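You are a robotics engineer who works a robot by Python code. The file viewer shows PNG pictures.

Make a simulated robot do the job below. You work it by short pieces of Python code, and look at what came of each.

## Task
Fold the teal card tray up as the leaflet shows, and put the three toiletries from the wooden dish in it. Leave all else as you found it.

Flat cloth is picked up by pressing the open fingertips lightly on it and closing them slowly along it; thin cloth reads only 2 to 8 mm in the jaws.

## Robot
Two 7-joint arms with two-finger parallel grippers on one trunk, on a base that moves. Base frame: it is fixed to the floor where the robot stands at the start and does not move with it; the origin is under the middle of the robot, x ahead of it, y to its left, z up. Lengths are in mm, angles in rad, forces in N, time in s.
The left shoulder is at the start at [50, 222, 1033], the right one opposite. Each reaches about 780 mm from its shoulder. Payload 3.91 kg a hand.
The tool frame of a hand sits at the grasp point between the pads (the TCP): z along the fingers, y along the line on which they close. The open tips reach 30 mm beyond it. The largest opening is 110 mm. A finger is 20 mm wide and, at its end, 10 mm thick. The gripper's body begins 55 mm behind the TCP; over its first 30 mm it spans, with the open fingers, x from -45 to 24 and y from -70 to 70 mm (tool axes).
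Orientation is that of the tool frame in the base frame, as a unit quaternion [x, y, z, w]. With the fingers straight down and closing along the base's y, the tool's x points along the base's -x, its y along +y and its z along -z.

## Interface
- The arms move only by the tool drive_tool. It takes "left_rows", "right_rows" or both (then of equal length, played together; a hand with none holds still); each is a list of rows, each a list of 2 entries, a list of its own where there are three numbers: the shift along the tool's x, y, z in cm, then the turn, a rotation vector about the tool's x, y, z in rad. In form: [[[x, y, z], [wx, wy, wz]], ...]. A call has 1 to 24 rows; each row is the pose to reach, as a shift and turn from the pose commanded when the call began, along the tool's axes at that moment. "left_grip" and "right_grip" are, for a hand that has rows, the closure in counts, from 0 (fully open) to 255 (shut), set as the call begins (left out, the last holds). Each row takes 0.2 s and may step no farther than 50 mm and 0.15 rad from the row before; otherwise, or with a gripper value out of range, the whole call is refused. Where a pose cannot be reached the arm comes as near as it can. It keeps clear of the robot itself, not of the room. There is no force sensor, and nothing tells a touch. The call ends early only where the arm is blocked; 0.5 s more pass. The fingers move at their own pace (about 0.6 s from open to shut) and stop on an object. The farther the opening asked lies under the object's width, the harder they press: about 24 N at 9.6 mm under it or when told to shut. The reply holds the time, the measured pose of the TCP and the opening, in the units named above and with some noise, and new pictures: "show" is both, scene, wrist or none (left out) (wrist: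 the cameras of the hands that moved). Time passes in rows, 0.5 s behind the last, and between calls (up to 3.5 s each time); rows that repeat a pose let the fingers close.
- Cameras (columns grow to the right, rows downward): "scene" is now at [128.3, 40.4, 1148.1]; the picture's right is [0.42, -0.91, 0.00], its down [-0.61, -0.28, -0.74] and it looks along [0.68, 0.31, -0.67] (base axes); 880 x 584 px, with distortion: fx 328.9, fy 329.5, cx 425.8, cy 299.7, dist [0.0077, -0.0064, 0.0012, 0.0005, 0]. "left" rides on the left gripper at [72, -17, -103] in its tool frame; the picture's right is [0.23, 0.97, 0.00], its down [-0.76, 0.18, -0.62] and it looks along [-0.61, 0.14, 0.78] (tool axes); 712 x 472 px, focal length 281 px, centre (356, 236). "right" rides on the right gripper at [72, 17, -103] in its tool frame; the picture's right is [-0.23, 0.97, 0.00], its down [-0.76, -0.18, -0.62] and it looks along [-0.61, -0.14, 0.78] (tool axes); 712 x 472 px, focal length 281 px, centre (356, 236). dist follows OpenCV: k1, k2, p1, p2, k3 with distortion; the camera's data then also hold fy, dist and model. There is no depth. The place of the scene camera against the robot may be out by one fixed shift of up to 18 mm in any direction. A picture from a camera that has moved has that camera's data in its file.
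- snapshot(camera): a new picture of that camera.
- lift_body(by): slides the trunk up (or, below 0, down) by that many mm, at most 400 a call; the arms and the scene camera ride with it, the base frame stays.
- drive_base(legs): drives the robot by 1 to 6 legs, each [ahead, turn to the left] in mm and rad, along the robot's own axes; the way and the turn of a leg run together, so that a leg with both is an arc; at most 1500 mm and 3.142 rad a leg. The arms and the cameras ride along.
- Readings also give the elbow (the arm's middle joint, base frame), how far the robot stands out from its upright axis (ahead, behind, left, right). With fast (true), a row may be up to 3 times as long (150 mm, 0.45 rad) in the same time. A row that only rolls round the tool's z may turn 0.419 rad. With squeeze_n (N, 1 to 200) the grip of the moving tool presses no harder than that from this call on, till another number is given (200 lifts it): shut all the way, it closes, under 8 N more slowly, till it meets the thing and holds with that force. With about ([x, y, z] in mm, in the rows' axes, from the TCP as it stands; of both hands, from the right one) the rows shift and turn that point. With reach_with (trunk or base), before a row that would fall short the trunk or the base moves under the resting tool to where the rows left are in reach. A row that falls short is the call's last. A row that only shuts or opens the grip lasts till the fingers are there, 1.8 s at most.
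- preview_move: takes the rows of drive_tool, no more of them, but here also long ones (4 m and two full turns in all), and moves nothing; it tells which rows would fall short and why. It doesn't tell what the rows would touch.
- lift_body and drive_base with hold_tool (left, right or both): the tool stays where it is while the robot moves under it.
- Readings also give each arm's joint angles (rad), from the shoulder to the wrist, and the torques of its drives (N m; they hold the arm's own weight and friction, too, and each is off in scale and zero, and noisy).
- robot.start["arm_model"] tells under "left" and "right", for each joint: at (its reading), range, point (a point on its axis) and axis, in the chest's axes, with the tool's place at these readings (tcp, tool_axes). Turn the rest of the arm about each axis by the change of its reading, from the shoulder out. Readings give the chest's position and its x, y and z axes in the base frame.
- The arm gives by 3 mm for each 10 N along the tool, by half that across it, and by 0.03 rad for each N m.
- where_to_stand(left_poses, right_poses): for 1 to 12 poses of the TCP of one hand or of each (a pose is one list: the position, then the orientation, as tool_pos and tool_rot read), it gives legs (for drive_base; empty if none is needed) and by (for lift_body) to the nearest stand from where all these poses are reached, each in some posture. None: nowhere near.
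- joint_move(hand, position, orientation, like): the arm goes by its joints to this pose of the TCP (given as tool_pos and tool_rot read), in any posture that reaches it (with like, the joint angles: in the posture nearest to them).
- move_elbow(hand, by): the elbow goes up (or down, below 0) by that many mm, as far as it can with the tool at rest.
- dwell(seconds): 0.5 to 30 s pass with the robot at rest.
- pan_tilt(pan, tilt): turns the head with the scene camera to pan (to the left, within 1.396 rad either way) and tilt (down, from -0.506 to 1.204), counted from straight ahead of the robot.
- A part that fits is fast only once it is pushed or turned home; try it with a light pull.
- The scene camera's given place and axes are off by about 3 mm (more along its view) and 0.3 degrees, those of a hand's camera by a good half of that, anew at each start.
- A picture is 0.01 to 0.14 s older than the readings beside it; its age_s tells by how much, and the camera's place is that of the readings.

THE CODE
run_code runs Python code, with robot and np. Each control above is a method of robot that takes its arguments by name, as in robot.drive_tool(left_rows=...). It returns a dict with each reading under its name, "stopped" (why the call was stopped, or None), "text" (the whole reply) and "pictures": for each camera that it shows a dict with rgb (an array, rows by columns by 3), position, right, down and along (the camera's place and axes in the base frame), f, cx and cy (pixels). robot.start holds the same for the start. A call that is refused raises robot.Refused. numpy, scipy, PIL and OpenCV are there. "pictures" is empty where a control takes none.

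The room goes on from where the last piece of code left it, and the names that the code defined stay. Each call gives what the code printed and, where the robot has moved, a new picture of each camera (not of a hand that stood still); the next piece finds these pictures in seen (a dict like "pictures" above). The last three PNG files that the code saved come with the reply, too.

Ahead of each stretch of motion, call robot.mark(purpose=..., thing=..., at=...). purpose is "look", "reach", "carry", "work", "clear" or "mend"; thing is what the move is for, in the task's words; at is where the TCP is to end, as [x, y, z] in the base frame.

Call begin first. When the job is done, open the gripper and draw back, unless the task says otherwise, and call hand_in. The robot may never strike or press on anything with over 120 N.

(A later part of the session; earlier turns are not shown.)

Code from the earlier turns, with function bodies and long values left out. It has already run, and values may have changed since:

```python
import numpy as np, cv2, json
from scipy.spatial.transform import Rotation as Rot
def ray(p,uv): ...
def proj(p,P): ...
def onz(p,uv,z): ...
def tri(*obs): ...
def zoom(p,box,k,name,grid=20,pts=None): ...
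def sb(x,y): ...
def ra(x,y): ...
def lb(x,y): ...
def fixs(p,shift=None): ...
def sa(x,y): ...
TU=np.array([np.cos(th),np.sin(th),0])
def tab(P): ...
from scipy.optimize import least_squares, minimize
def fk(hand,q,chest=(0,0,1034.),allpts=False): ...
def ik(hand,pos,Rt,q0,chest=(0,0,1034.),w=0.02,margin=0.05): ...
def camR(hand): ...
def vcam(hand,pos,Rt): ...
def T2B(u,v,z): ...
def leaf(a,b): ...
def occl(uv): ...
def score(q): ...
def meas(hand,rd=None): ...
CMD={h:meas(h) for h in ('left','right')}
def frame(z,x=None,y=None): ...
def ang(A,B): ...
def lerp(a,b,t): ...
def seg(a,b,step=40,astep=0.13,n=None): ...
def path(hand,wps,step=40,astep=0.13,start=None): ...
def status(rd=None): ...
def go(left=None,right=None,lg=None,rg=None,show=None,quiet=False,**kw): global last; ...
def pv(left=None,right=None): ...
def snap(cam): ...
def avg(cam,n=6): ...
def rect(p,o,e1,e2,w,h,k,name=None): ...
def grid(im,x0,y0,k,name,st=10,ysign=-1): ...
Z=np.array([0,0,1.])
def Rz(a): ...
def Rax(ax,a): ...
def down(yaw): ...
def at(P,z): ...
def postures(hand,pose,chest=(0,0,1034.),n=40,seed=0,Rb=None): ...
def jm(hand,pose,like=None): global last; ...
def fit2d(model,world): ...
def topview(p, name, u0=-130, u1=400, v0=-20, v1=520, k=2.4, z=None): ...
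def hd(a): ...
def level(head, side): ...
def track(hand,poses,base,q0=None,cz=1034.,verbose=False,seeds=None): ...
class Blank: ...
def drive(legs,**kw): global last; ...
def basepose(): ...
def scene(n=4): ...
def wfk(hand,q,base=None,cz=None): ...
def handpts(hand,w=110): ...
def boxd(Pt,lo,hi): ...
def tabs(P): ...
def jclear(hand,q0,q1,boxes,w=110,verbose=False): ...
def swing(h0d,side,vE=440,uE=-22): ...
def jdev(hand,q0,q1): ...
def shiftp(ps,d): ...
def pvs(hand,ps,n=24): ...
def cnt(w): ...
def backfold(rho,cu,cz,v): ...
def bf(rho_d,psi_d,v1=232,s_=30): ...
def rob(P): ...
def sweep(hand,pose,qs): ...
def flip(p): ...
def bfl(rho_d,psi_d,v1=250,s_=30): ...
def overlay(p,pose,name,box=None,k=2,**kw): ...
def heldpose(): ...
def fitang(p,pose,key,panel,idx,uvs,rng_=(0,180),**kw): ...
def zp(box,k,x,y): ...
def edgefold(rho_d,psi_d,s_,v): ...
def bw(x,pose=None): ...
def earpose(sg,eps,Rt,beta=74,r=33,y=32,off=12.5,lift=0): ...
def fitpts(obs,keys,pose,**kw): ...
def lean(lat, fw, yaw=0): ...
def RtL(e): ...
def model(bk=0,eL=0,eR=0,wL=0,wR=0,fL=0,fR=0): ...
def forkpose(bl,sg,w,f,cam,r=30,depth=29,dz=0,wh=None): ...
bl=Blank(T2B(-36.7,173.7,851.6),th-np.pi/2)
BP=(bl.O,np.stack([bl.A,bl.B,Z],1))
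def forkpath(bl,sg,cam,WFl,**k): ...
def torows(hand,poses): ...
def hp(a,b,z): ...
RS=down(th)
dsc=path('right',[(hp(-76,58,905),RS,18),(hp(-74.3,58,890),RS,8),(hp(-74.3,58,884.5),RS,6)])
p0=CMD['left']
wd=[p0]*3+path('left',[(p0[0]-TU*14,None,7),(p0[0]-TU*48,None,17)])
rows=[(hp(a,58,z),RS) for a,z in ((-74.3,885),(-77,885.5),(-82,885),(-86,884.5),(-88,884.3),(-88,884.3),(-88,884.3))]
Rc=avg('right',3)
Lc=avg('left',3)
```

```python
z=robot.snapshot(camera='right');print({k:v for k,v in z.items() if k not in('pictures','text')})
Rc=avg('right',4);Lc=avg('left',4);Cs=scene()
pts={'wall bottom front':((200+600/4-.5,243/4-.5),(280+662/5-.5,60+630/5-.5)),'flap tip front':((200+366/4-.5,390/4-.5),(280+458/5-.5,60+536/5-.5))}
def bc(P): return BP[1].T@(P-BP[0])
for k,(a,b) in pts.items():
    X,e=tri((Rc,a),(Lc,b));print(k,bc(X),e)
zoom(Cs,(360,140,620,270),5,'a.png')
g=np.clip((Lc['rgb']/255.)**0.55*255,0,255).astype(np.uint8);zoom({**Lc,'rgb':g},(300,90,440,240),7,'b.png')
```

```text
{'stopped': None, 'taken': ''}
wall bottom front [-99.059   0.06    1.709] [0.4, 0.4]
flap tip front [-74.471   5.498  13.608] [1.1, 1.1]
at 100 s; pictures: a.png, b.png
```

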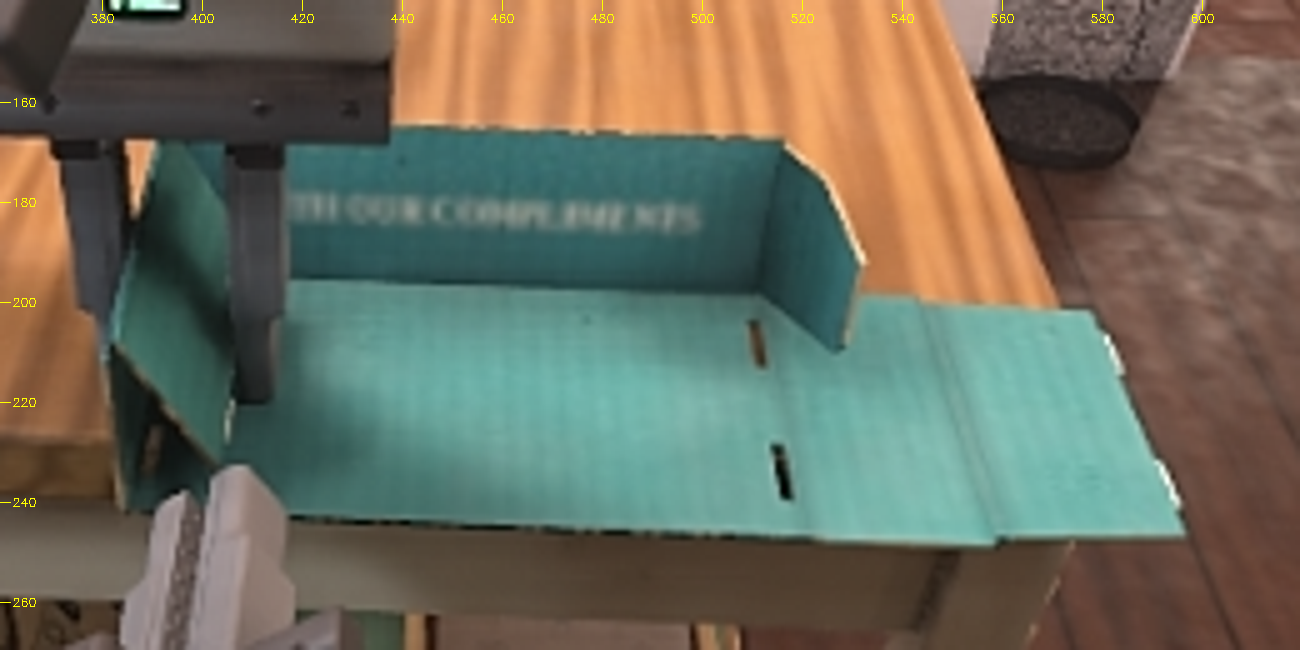

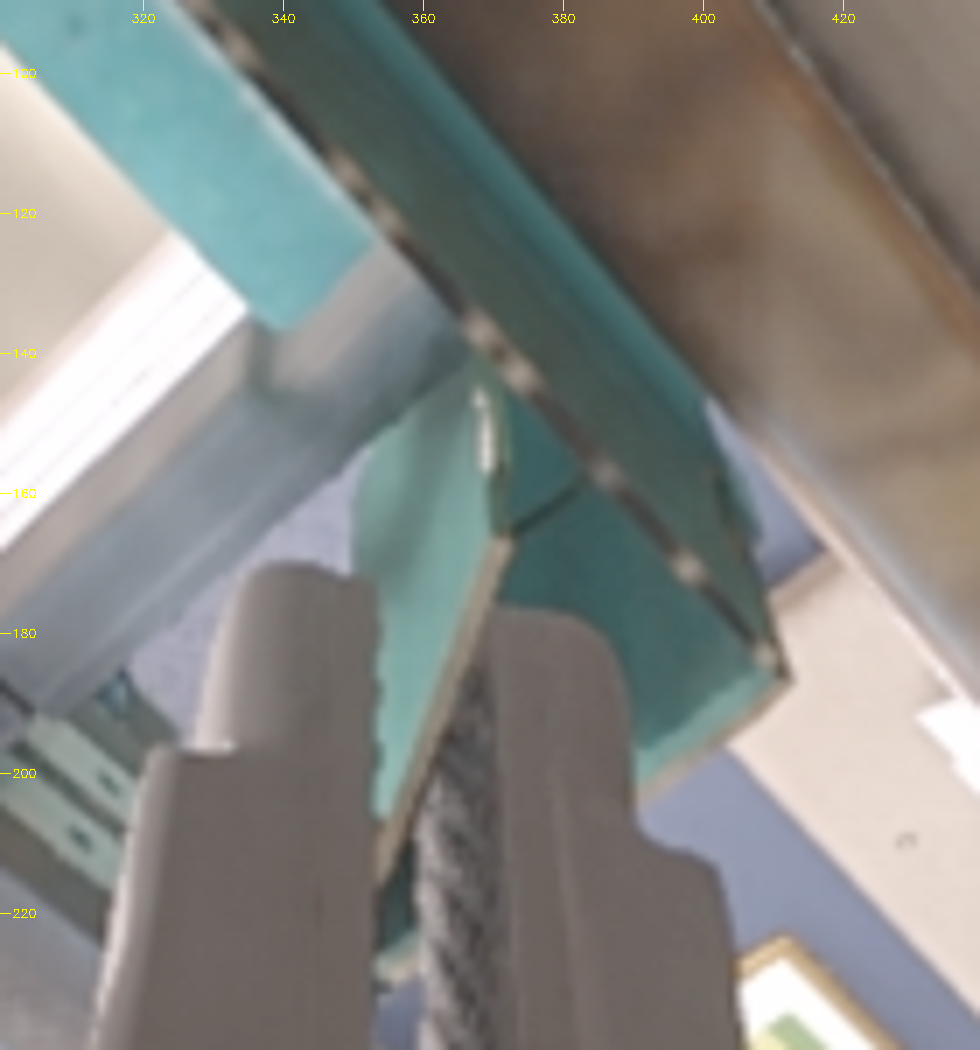

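```python
go(right=[(hp(-88,58,884.3),RS)]*3,rg=255,squeeze_n=16)
Rc=avg('right',3);Lc=avg('left',3)
def bright(p,g=0.55): return {**p,'rgb':np.clip((p['rgb']/255.)**g*255,0,255).astype(np.uint8)}
zoom(Rc,(200,0,500,280),4,'a.png');zoom(bright(Lc),(300,90,440,240),7,'b.png')
```

```text
left pos [235.2 109.5 873.6] err [ 0.5  1.4 -1.3] aerr [-0.003  0.     0.003] w 6.3 q [0.789, 0.469, -1.566, 2.257, 2.351, 1.717, -1.131] elb [26.8, 363.6, 843.1] tq [7.58, -0.71, 3.58, 2.87, -1.09, -0.14, -0.03]
right pos [336.  145.1 884.4] err [-1.   0.5  0.1] aerr [-0.     0.004 -0.001] w 14.3 q [1.672, -0.133, -1.604, 0.874, 1.679, -1.6, 1.014] elb [209.0, -113.8, 1062.8] tq [14.4, 1.55, 4.91, -0.48, -0.02, -0.01, 0.15]
t 100.9 stopped None chest [-154.6, -12.7, 1036.3]
at 101 s; pictures: scene, right, a.png, b.png
```

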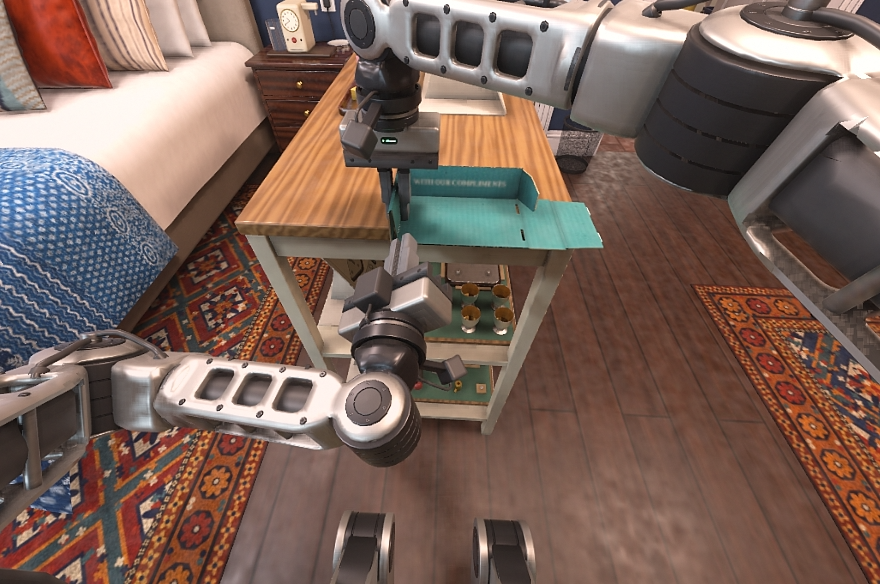

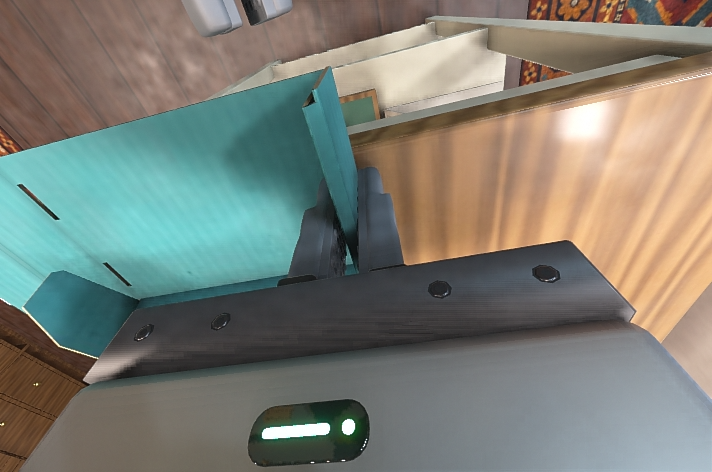

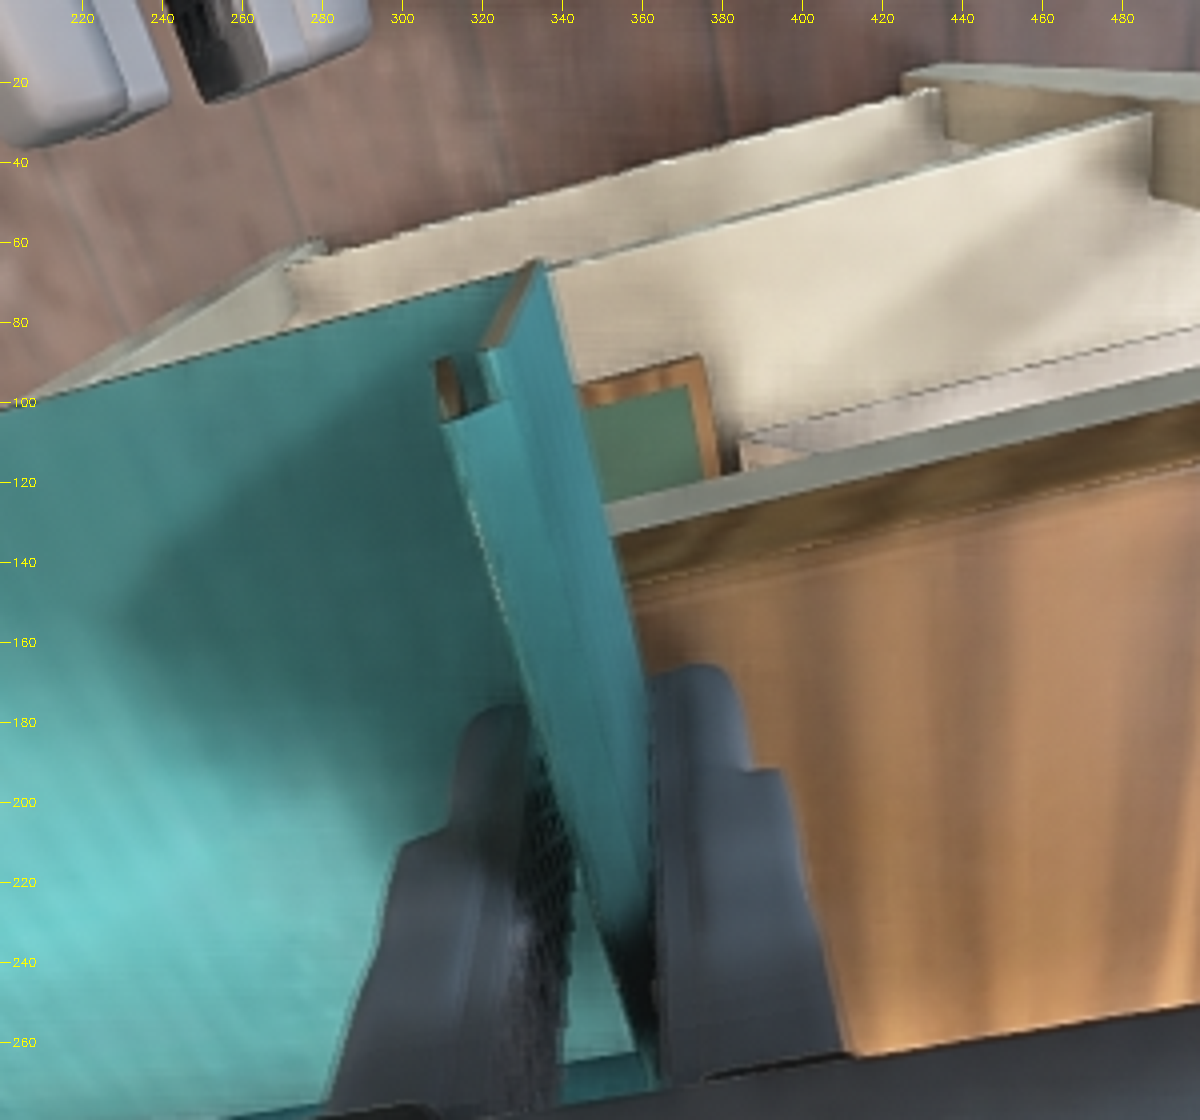

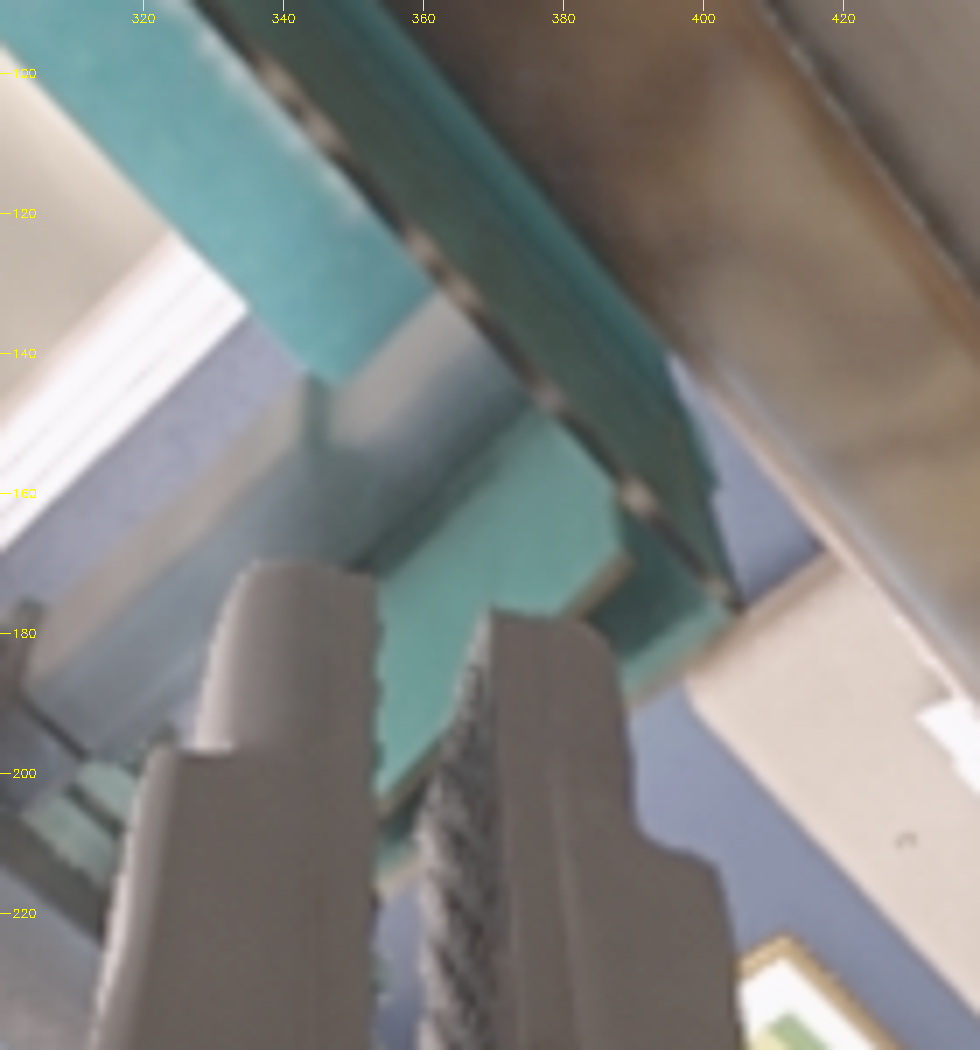

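```python
go(right=[(hp(-88,58,884.3),RS)]*3,rg=255,squeeze_n=200)
Rc=avg('right',3);Lc=avg('left',3)
zoom(Rc,(200,0,500,280),4,'a.png');zoom(bright(Lc),(300,90,440,240),7,'b.png')
```

```text
left pos [235.2 109.5 873.6] err [ 0.5  1.4 -1.3] aerr [-0.003  0.     0.003] w 6.3 q [0.789, 0.469, -1.566, 2.257, 2.351, 1.717, -1.131] elb [26.8, 363.6, 843.1] tq [7.58, -0.78, 3.69, 2.91, -1.1, -0.14, -0.02]
right pos [336.1 145.1 884.2] err [-0.9  0.5 -0.1] aerr [ 0.002  0.002 -0.003] w 5.3 q [1.672, -0.131, -1.604, 0.876, 1.679, -1.597, 1.014] elb [209.0, -113.8, 1062.8] tq [14.76, 1.16, 4.55, -0.52, 0.03, -0.06, 0.17]
t 102.8 stopped None chest [-154.6, -12.7, 1036.3]
at 103 s; pictures: scene, a.png, b.png
```

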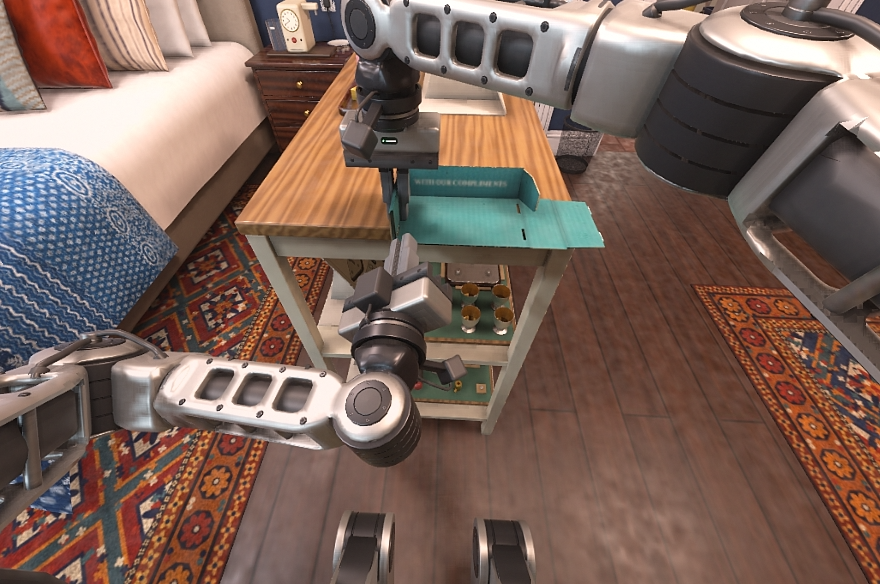

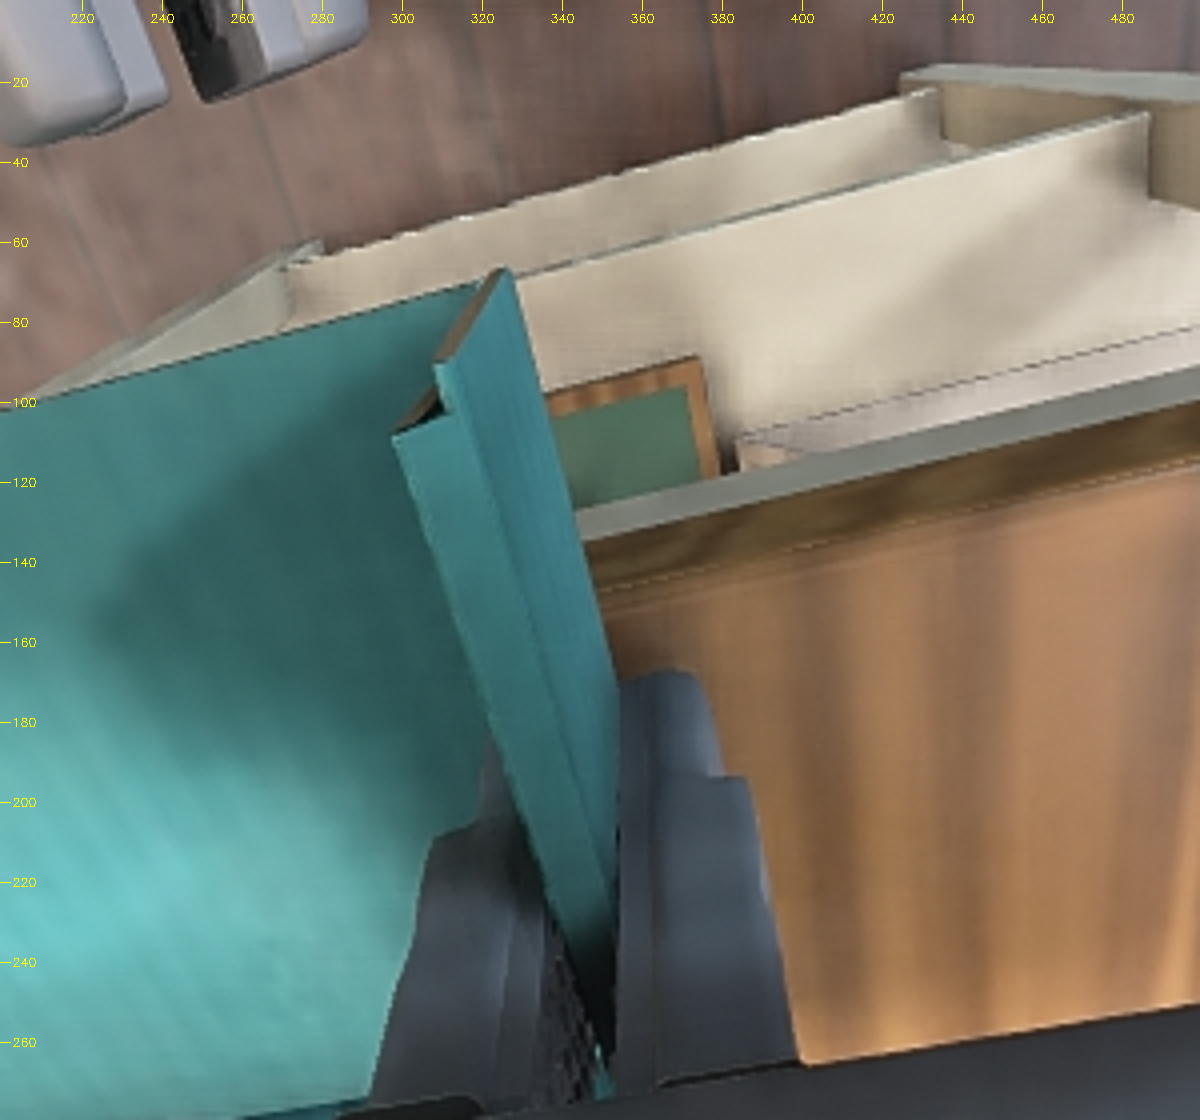

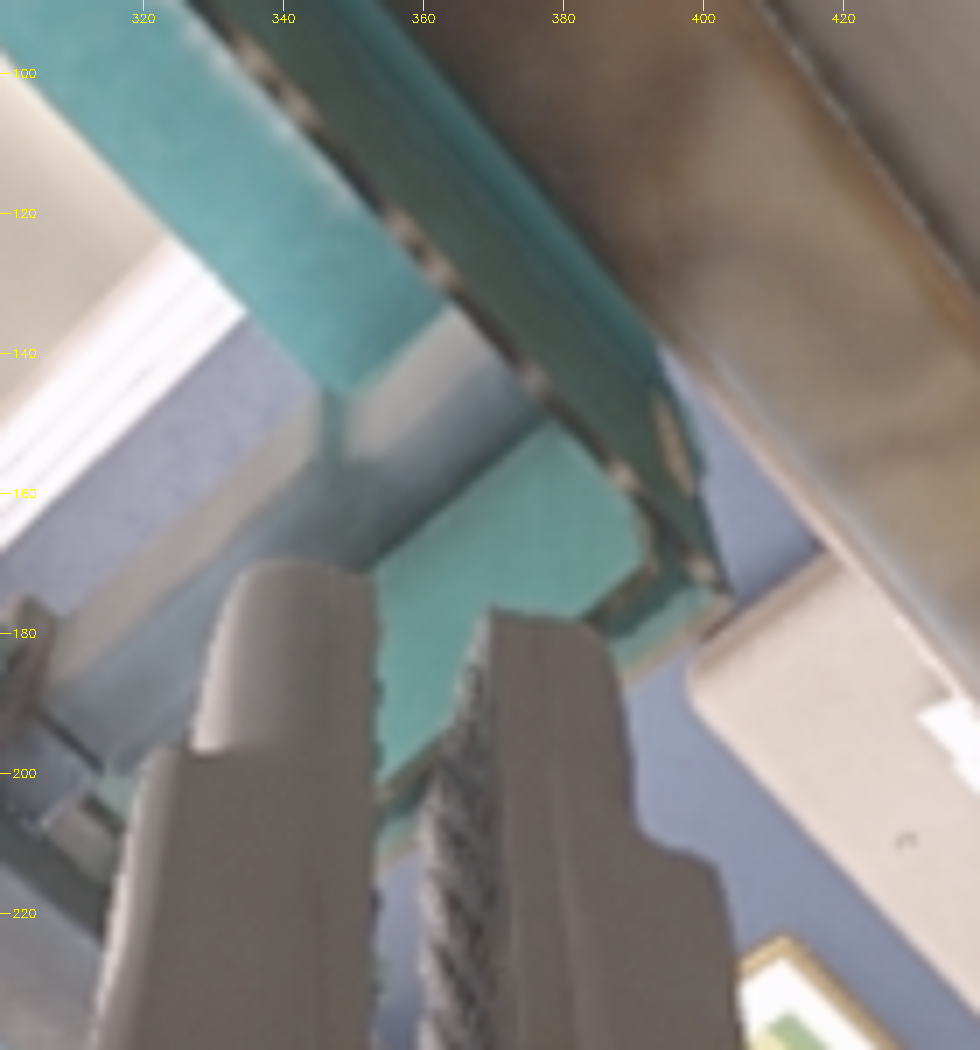

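```python
robot.mark(purpose="clear",thing="teal card tray, left wall",at=hp(-88,58,945).tolist())
go(right=[(hp(-88,58,883.2),RS)]*3+[(hp(-88,58,890),RS)],rg=cnt(24))
Rc=avg('right',3);Lc=avg('left',3);Cs=scene()
zoom(Rc,(200,0,500,280),4,'a.png');zoom(bright(Lc),(300,90,440,240),7,'b.png');zoom(Cs,(360,140,620,270),5,'c.png')
```

```text
left pos [235.2 109.4 873.6] err [ 0.5  1.3 -1.3] aerr [-0.003  0.     0.003] w 6.3 q [0.789, 0.469, -1.566, 2.257, 2.351, 1.717, -1.131] elb [26.8, 363.6, 843.1] tq [7.44, -0.62, 3.53, 2.81, -1.07, -0.14, 0.0]
right pos [336.  143.2 890.6] err [-1.  -1.4  0.6] aerr [ 0.002  0.002 -0.001] w 24.4 q [1.681, -0.131, -1.595, 0.874, 1.681, -1.611, 1.012] elb [208.1, -115.7, 1070.4] tq [15.11, 1.66, 4.65, -0.36, -0.01, -0.01, 0.14]
t 104.2 stopped None chest [-154.7, -12.7, 1036.3]
at 104 s; pictures: scene, right, a.png, b.png, c.png
```

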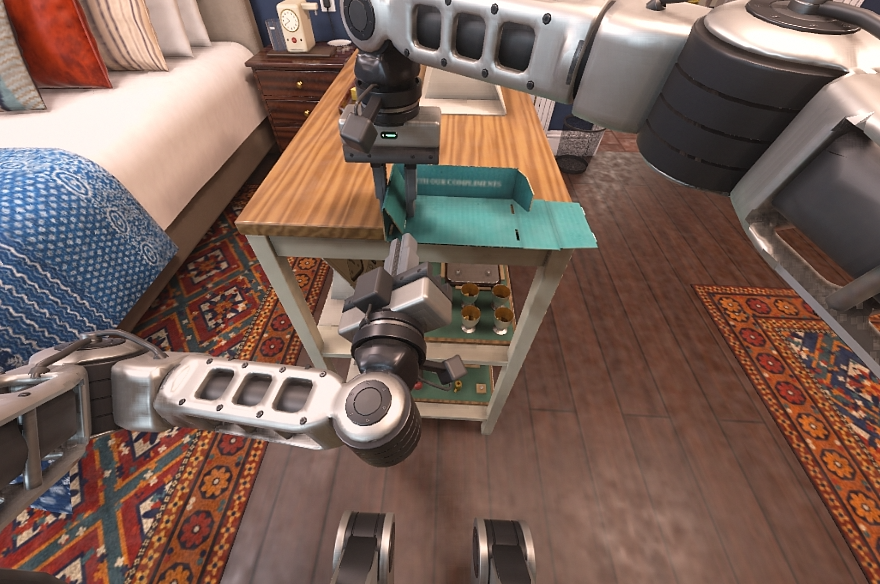

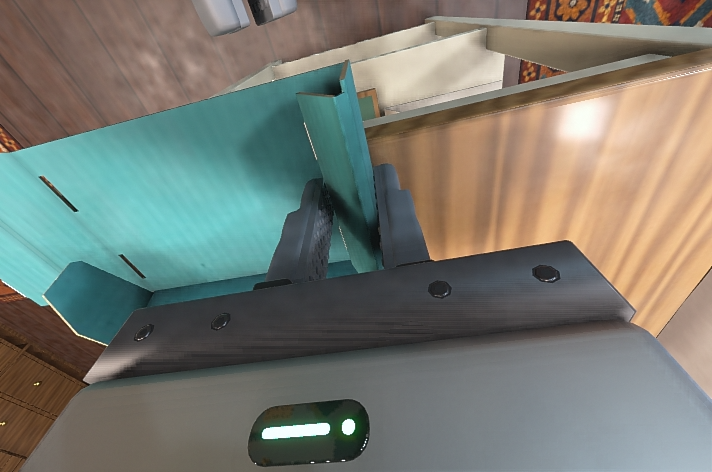

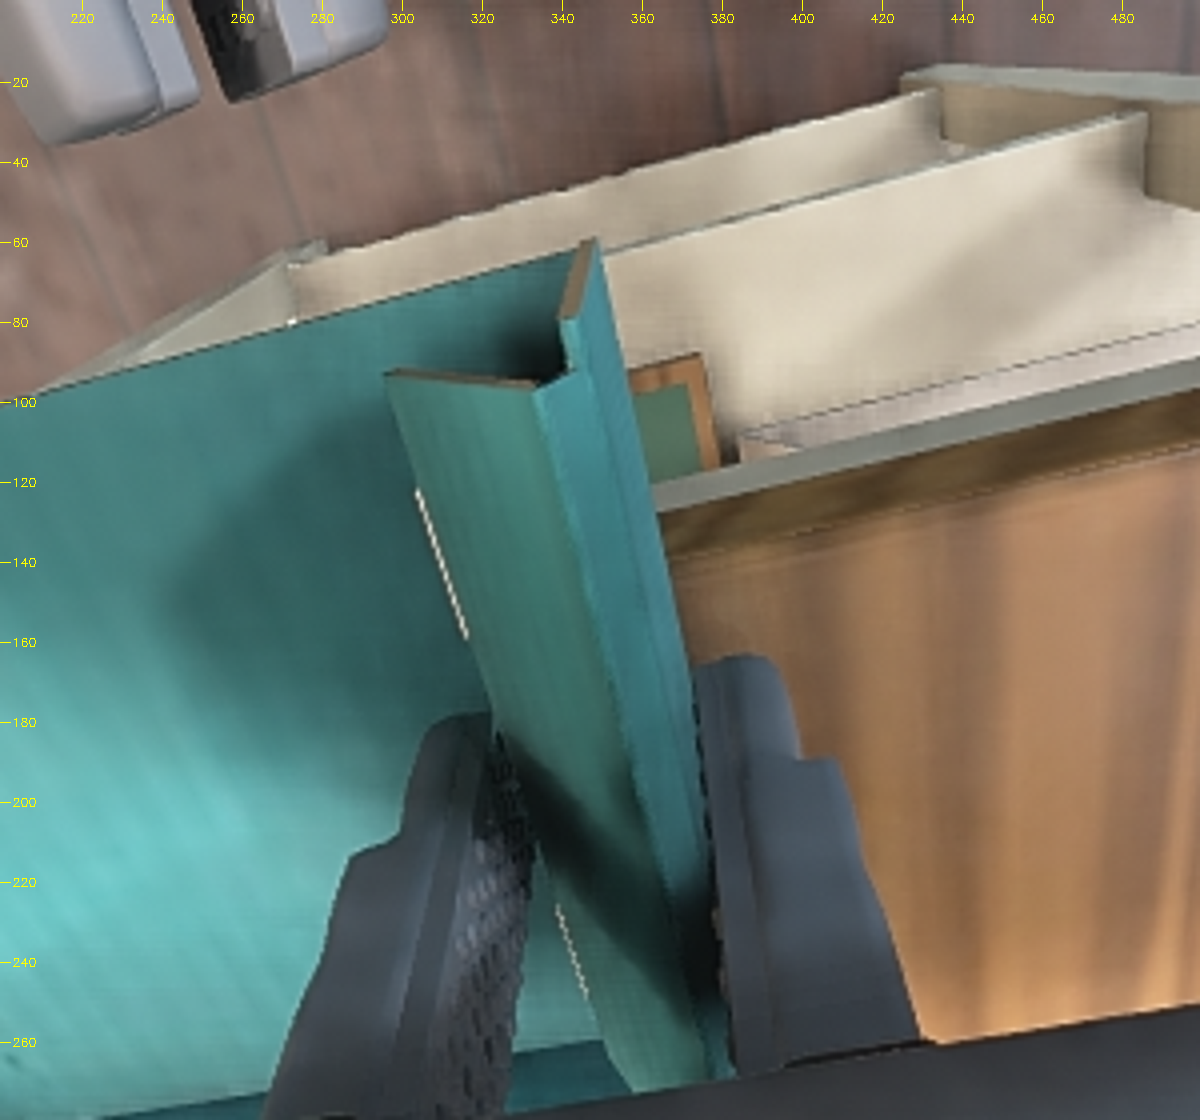

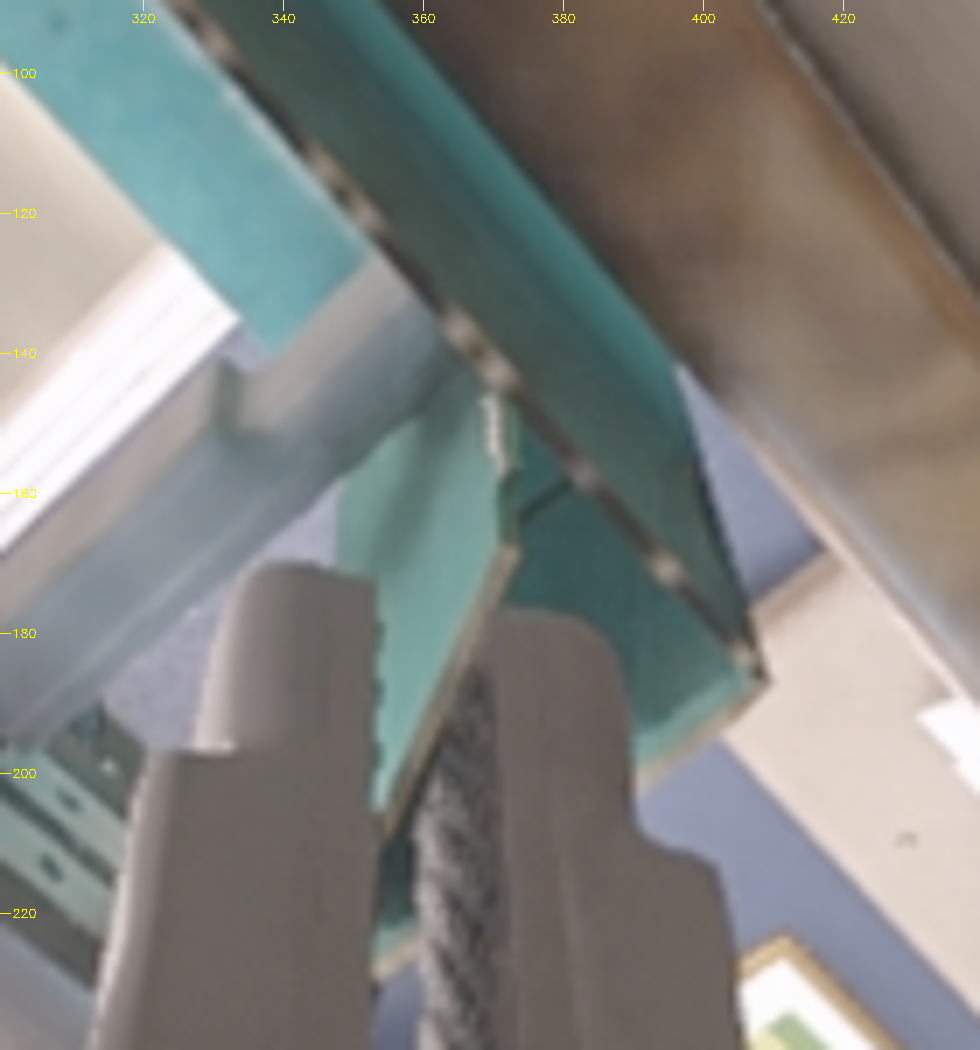

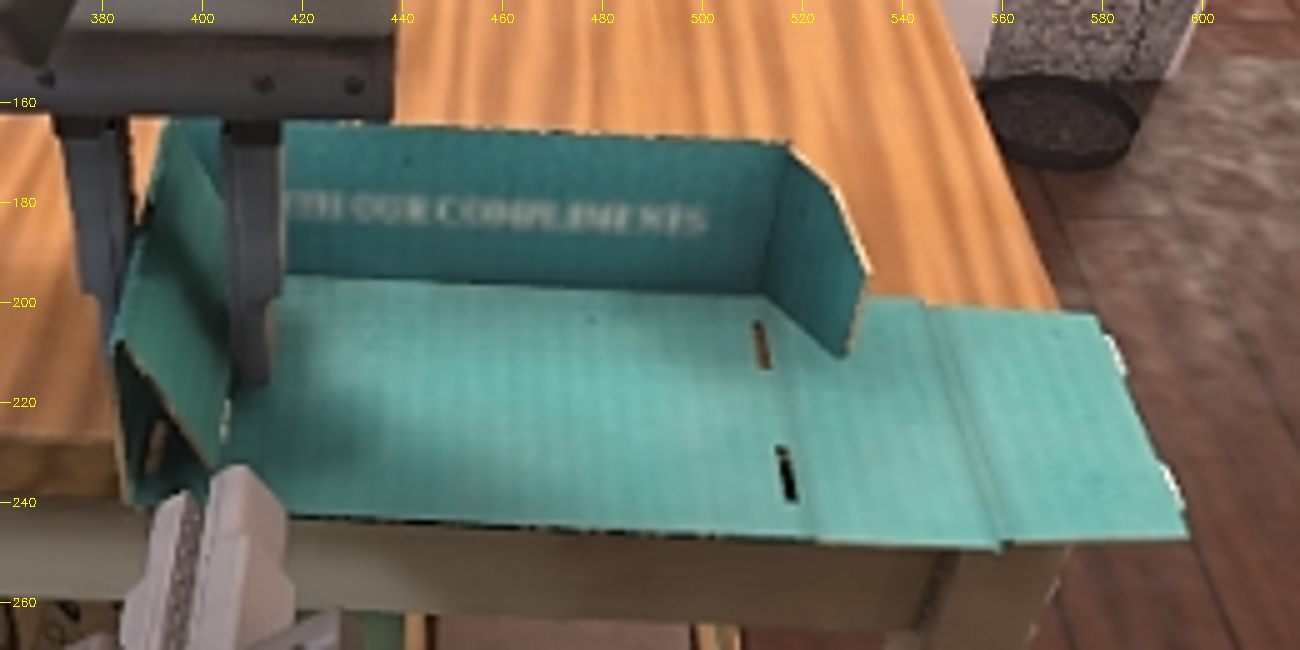

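```python
def onb(p,uv,b):
    o,d=ray(p,uv);o=bc(o);d=BP[1].T@d;return o+d*(b-o[1])/d[1]
z7=lambda x,y:(300+x/7-.5,90+y/7-.5)
print('cam',bc(Lc['position']))
for b0 in (0,1):
    print('shut: flap corner',onb(Lc,z7(655,568),5+b0),'wall corner',onb(Lc,z7(730,600),-1+b0),'floor edge',onb(Lc,z7(620,470),b0),onb(Lc,z7(705,570),b0),'tab',onb(Lc,z7(660,405),36+b0),onb(Lc,z7(688,478),16+b0))
    print('14mm: flap corner',onb(Lc,z7(630,558),5+b0),'wall corner',onb(Lc,z7(743,608),-1+b0),'floor edge',onb(Lc,z7(635,492),b0))
    print('26mm: flap corner',onb(Lc,z7(508,540),5+b0),'wall corner',onb(Lc,z7(790,680),-1+b0),'floor edge',onb(Lc,z7(685,570),b0))
    print('now: flap corner',onb(Lc,z7(513,550),5+b0),'wall corner',onb(Lc,z7(768,682),-1+b0),'floor edge',onb(Lc,z7(665,570),b0))
z4=lambda x,y:(200+x/4-.5,y/4-.5)
print('now tri flap',bc(tri((Rc,z4(386,374)),(Lc,z7(513,550)))[0]),'wall',bc(tri((Rc,z4(591,241)),(Lc,z7(768,682)))[0]))
zoom(bright(Rc,.8),(280,50,380,130),11,'a.png',grid=10)
```

```text
cam [ -15.807 -151.811  -29.3  ]
shut: flap corner [-86.334   5.      5.092] wall corner [-90.19   -1.      0.947] floor edge [-75.415   0.      0.797] [-87.06    0.      1.041] tab [-87.003  36.      0.91 ] [-86.409  16.     -0.032]
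14mm: flap corner [-84.144   5.      6.096] wall corner [-91.523  -1.      0.585] floor edge [-77.705   0.      1.07 ]
26mm: flap corner [-75.782   5.     12.713] wall corner [-99.775  -1.      1.665] floor edge [-85.927   0.      2.267]
now: flap corner [-76.768   5.     12.996] wall corner [-98.646  -1.      3.173] floor edge [-84.794   0.      3.493]
shut: flap corner [-86.784   6.      5.311] wall corner [-90.683   0.      1.148] floor edge [-75.807   1.      0.995] [-87.529   1.      1.24 ] tab [-87.382  37.      1.071] [-86.83   17.      0.143]
14mm: flap corner [-84.58    6.      6.322] wall corner [-92.025   0.      0.784] floor edge [-78.113   1.      1.27 ]
26mm: flap corner [-76.164   6.     12.981] wall corner [-100.332    0.       1.871] floor edge [-86.389   1.      2.475]
now: flap corner [-77.156   6.     13.266] wall corner [-99.196   0.      3.388] floor edge [-85.249   1.      3.709]
now tri flap [-75.297   5.225  13.329] wall [-97.753  -0.314   3.31 ]
at 104 s; pictures: a.png
```

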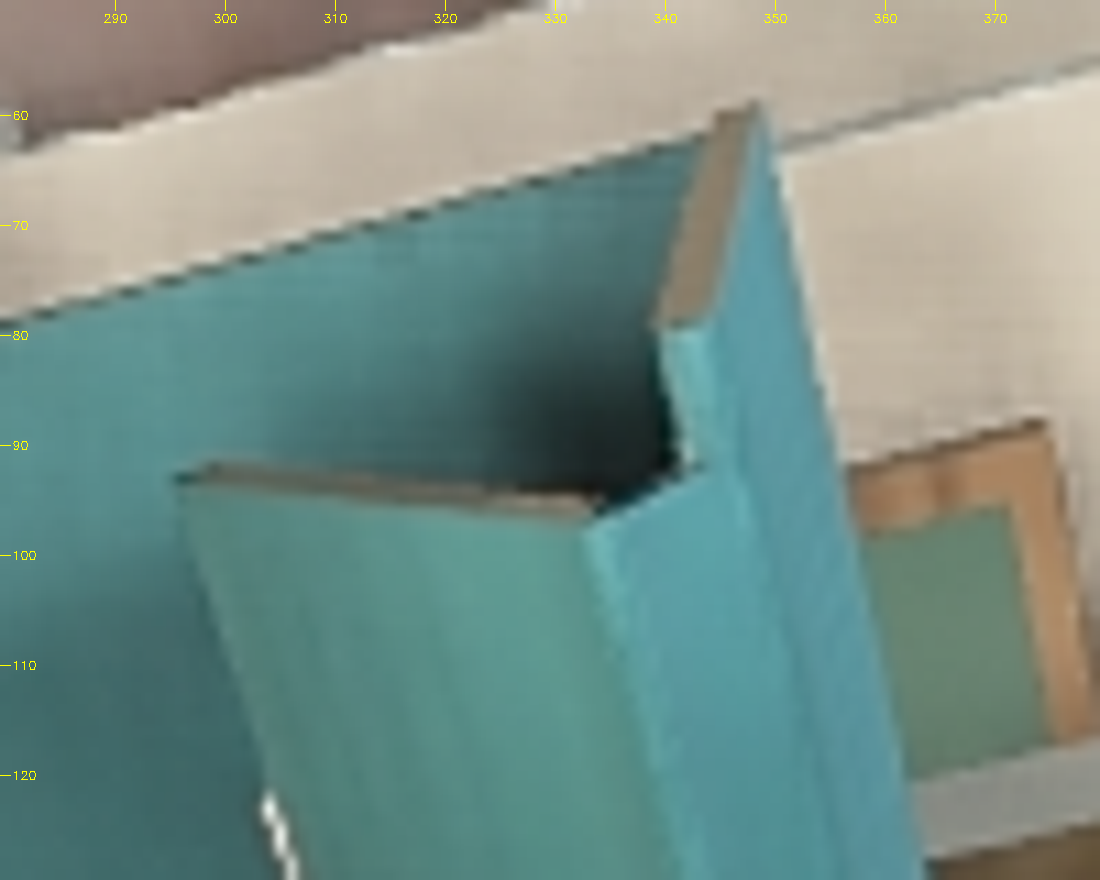

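```python
z5=lambda x,y:(360+x/5-.5,140+y/5-.5)
obs=[(Rc,'slotR0',0,(44.5,177)),(Rc,'slotR0',3,(78,209.5)),(Rc,'slotR1',0,(123,254.5)),(Rc,'slotR1',3,(146,276.5)),(Rc,'wallL',0,z4(591,241)),(Rc,'earR',1,(73,262)),(Rc,'earR',3,(44,299)),(Rc,'back',1,(151,291))]
def fitpose(obs,keys,pose0,**kw):
    def mk(x): return (pose0[0]+pose0[1]@x[:3],pose0[1]@Rot.from_rotvec(x[3:6]/100).as_matrix())
    def f(x):
        O,Rm=mk(x);Mo=model(**{**kw,**dict(zip(keys,x[6:]))})
        return np.concatenate([proj(p,Mo[pn][i]@Rm.T+O)[0]-uv for p,pn,i,uv in obs]+[x[2:5]*[.5,.5,.5]])
    z=least_squares(f,[0]*6+[kw[k] for k in keys]);print(z.x.round(1),z.fun.round(1));return mk(z.x)
Pn=fitpose(obs,['bk','eR'],BP,bk=80,eR=70,wL=90,fL=155)
overlay(Rc,Pn,'a.png',(0,40,420,380),3,bk=77,eR=70,eL=90,wL=90,fL=155)
print('right tcp',bc(meas('right')[0]),'left',bc(meas('left')[0]))
```

```text
[-5.7  1.4 -2.2 -0.5 -1.9 -0.8 79.3 70.6] [-1.4 -2.2  0.7  0.7 -1.  -1.1 -0.3  0.5 -0.3  0.6  4.   1.6 -2.3  0.5  1.4 -0.5 -1.1 -0.2 -0.9]
right tcp [-86.83   56.807  39.   ] left [-70.466 -48.242  22.   ]
at 104 s; pictures: a.png
```

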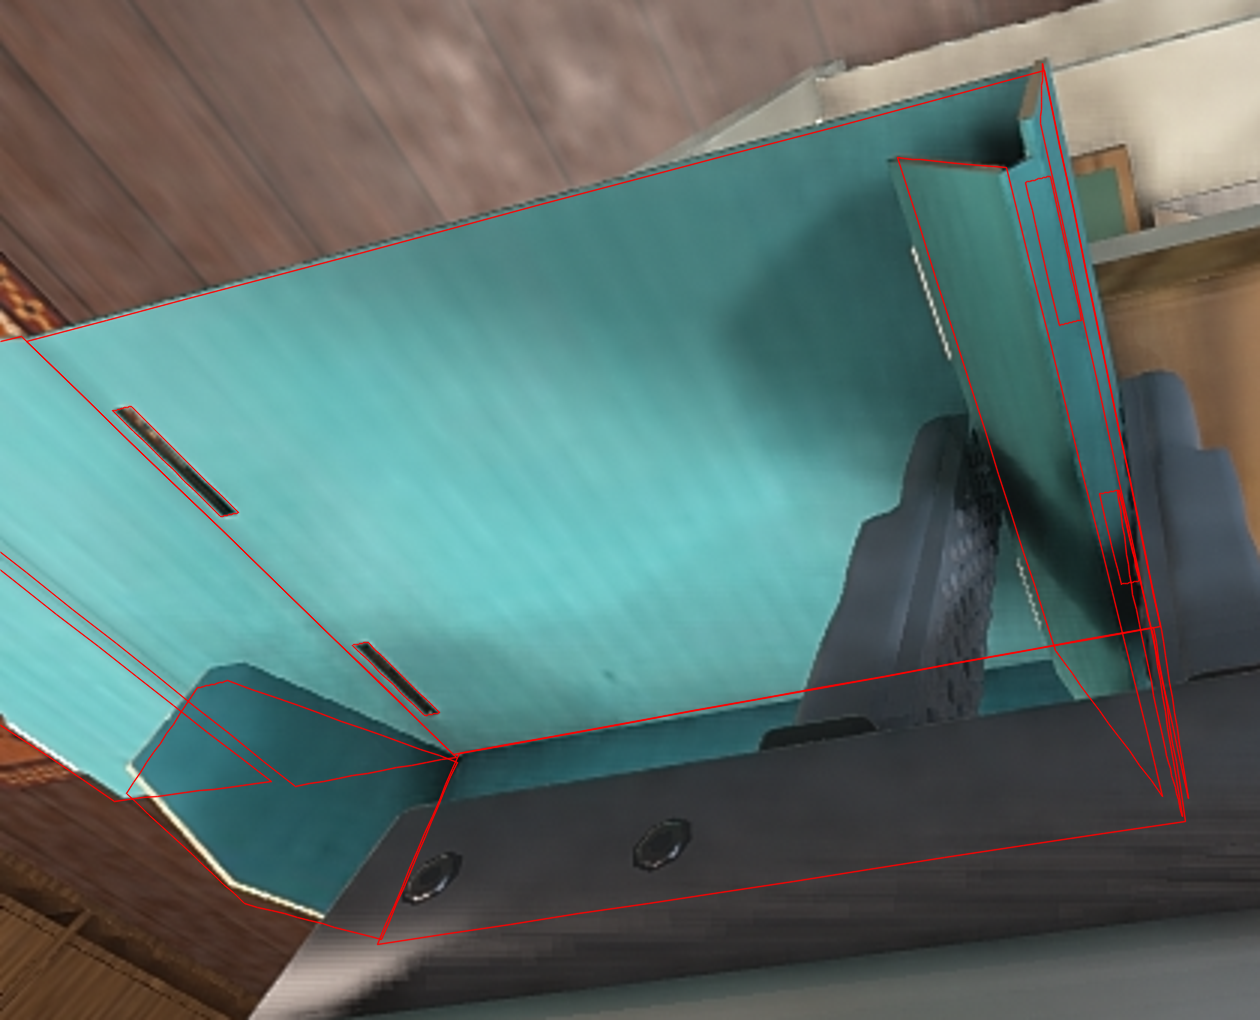

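```python
RF=frame(bl.B,x=-Z)
pl=path('left',[(bl.P(-86.8,-42,25),RF,20,0.13),(bl.P(-86.8,10,25),RF,14)])
print(len(pl),pvs('left',pl))
robot.mark(purpose="mend",thing="teal card tray: left double wall, whose tabs did not hold",at=pl[-1][0].tolist())
go(left=pl,lg=cnt(35))
Rc=avg('right',3);Lc=avg('left',3)
zoom(Rc,(200,0,500,280),4,'a.png');zoom(bright(Lc),(260,60,480,280),5,'b.png')
```

```text
9 every row is in reach
left pos [290.3 135.6 877.1] err [0.4 0.3 0.5] aerr [-0.     0.004  0.004] w 35.4 q [0.871, 0.536, -1.482, 2.152, 2.494, 1.553, -1.658] elb [36.0, 383.4, 863.9] tq [8.65, 0.74, 4.07, 2.88, -1.15, -0.08, -0.08]
right pos [336.1 143.3 890.7] err [-0.9 -1.3  0.7] aerr [ 0.002  0.002 -0.003] w 24.5 q [1.681, -0.131, -1.593, 0.874, 1.681, -1.611, 1.012] elb [208.1, -115.7, 1070.4] tq [14.85, 0.97, 4.66, -0.68, 0.05, -0.05, 0.21]
t 106.5 stopped None chest [-154.7, -12.7, 1035.8]
at 107 s; pictures: scene, left, a.png, b.png
```

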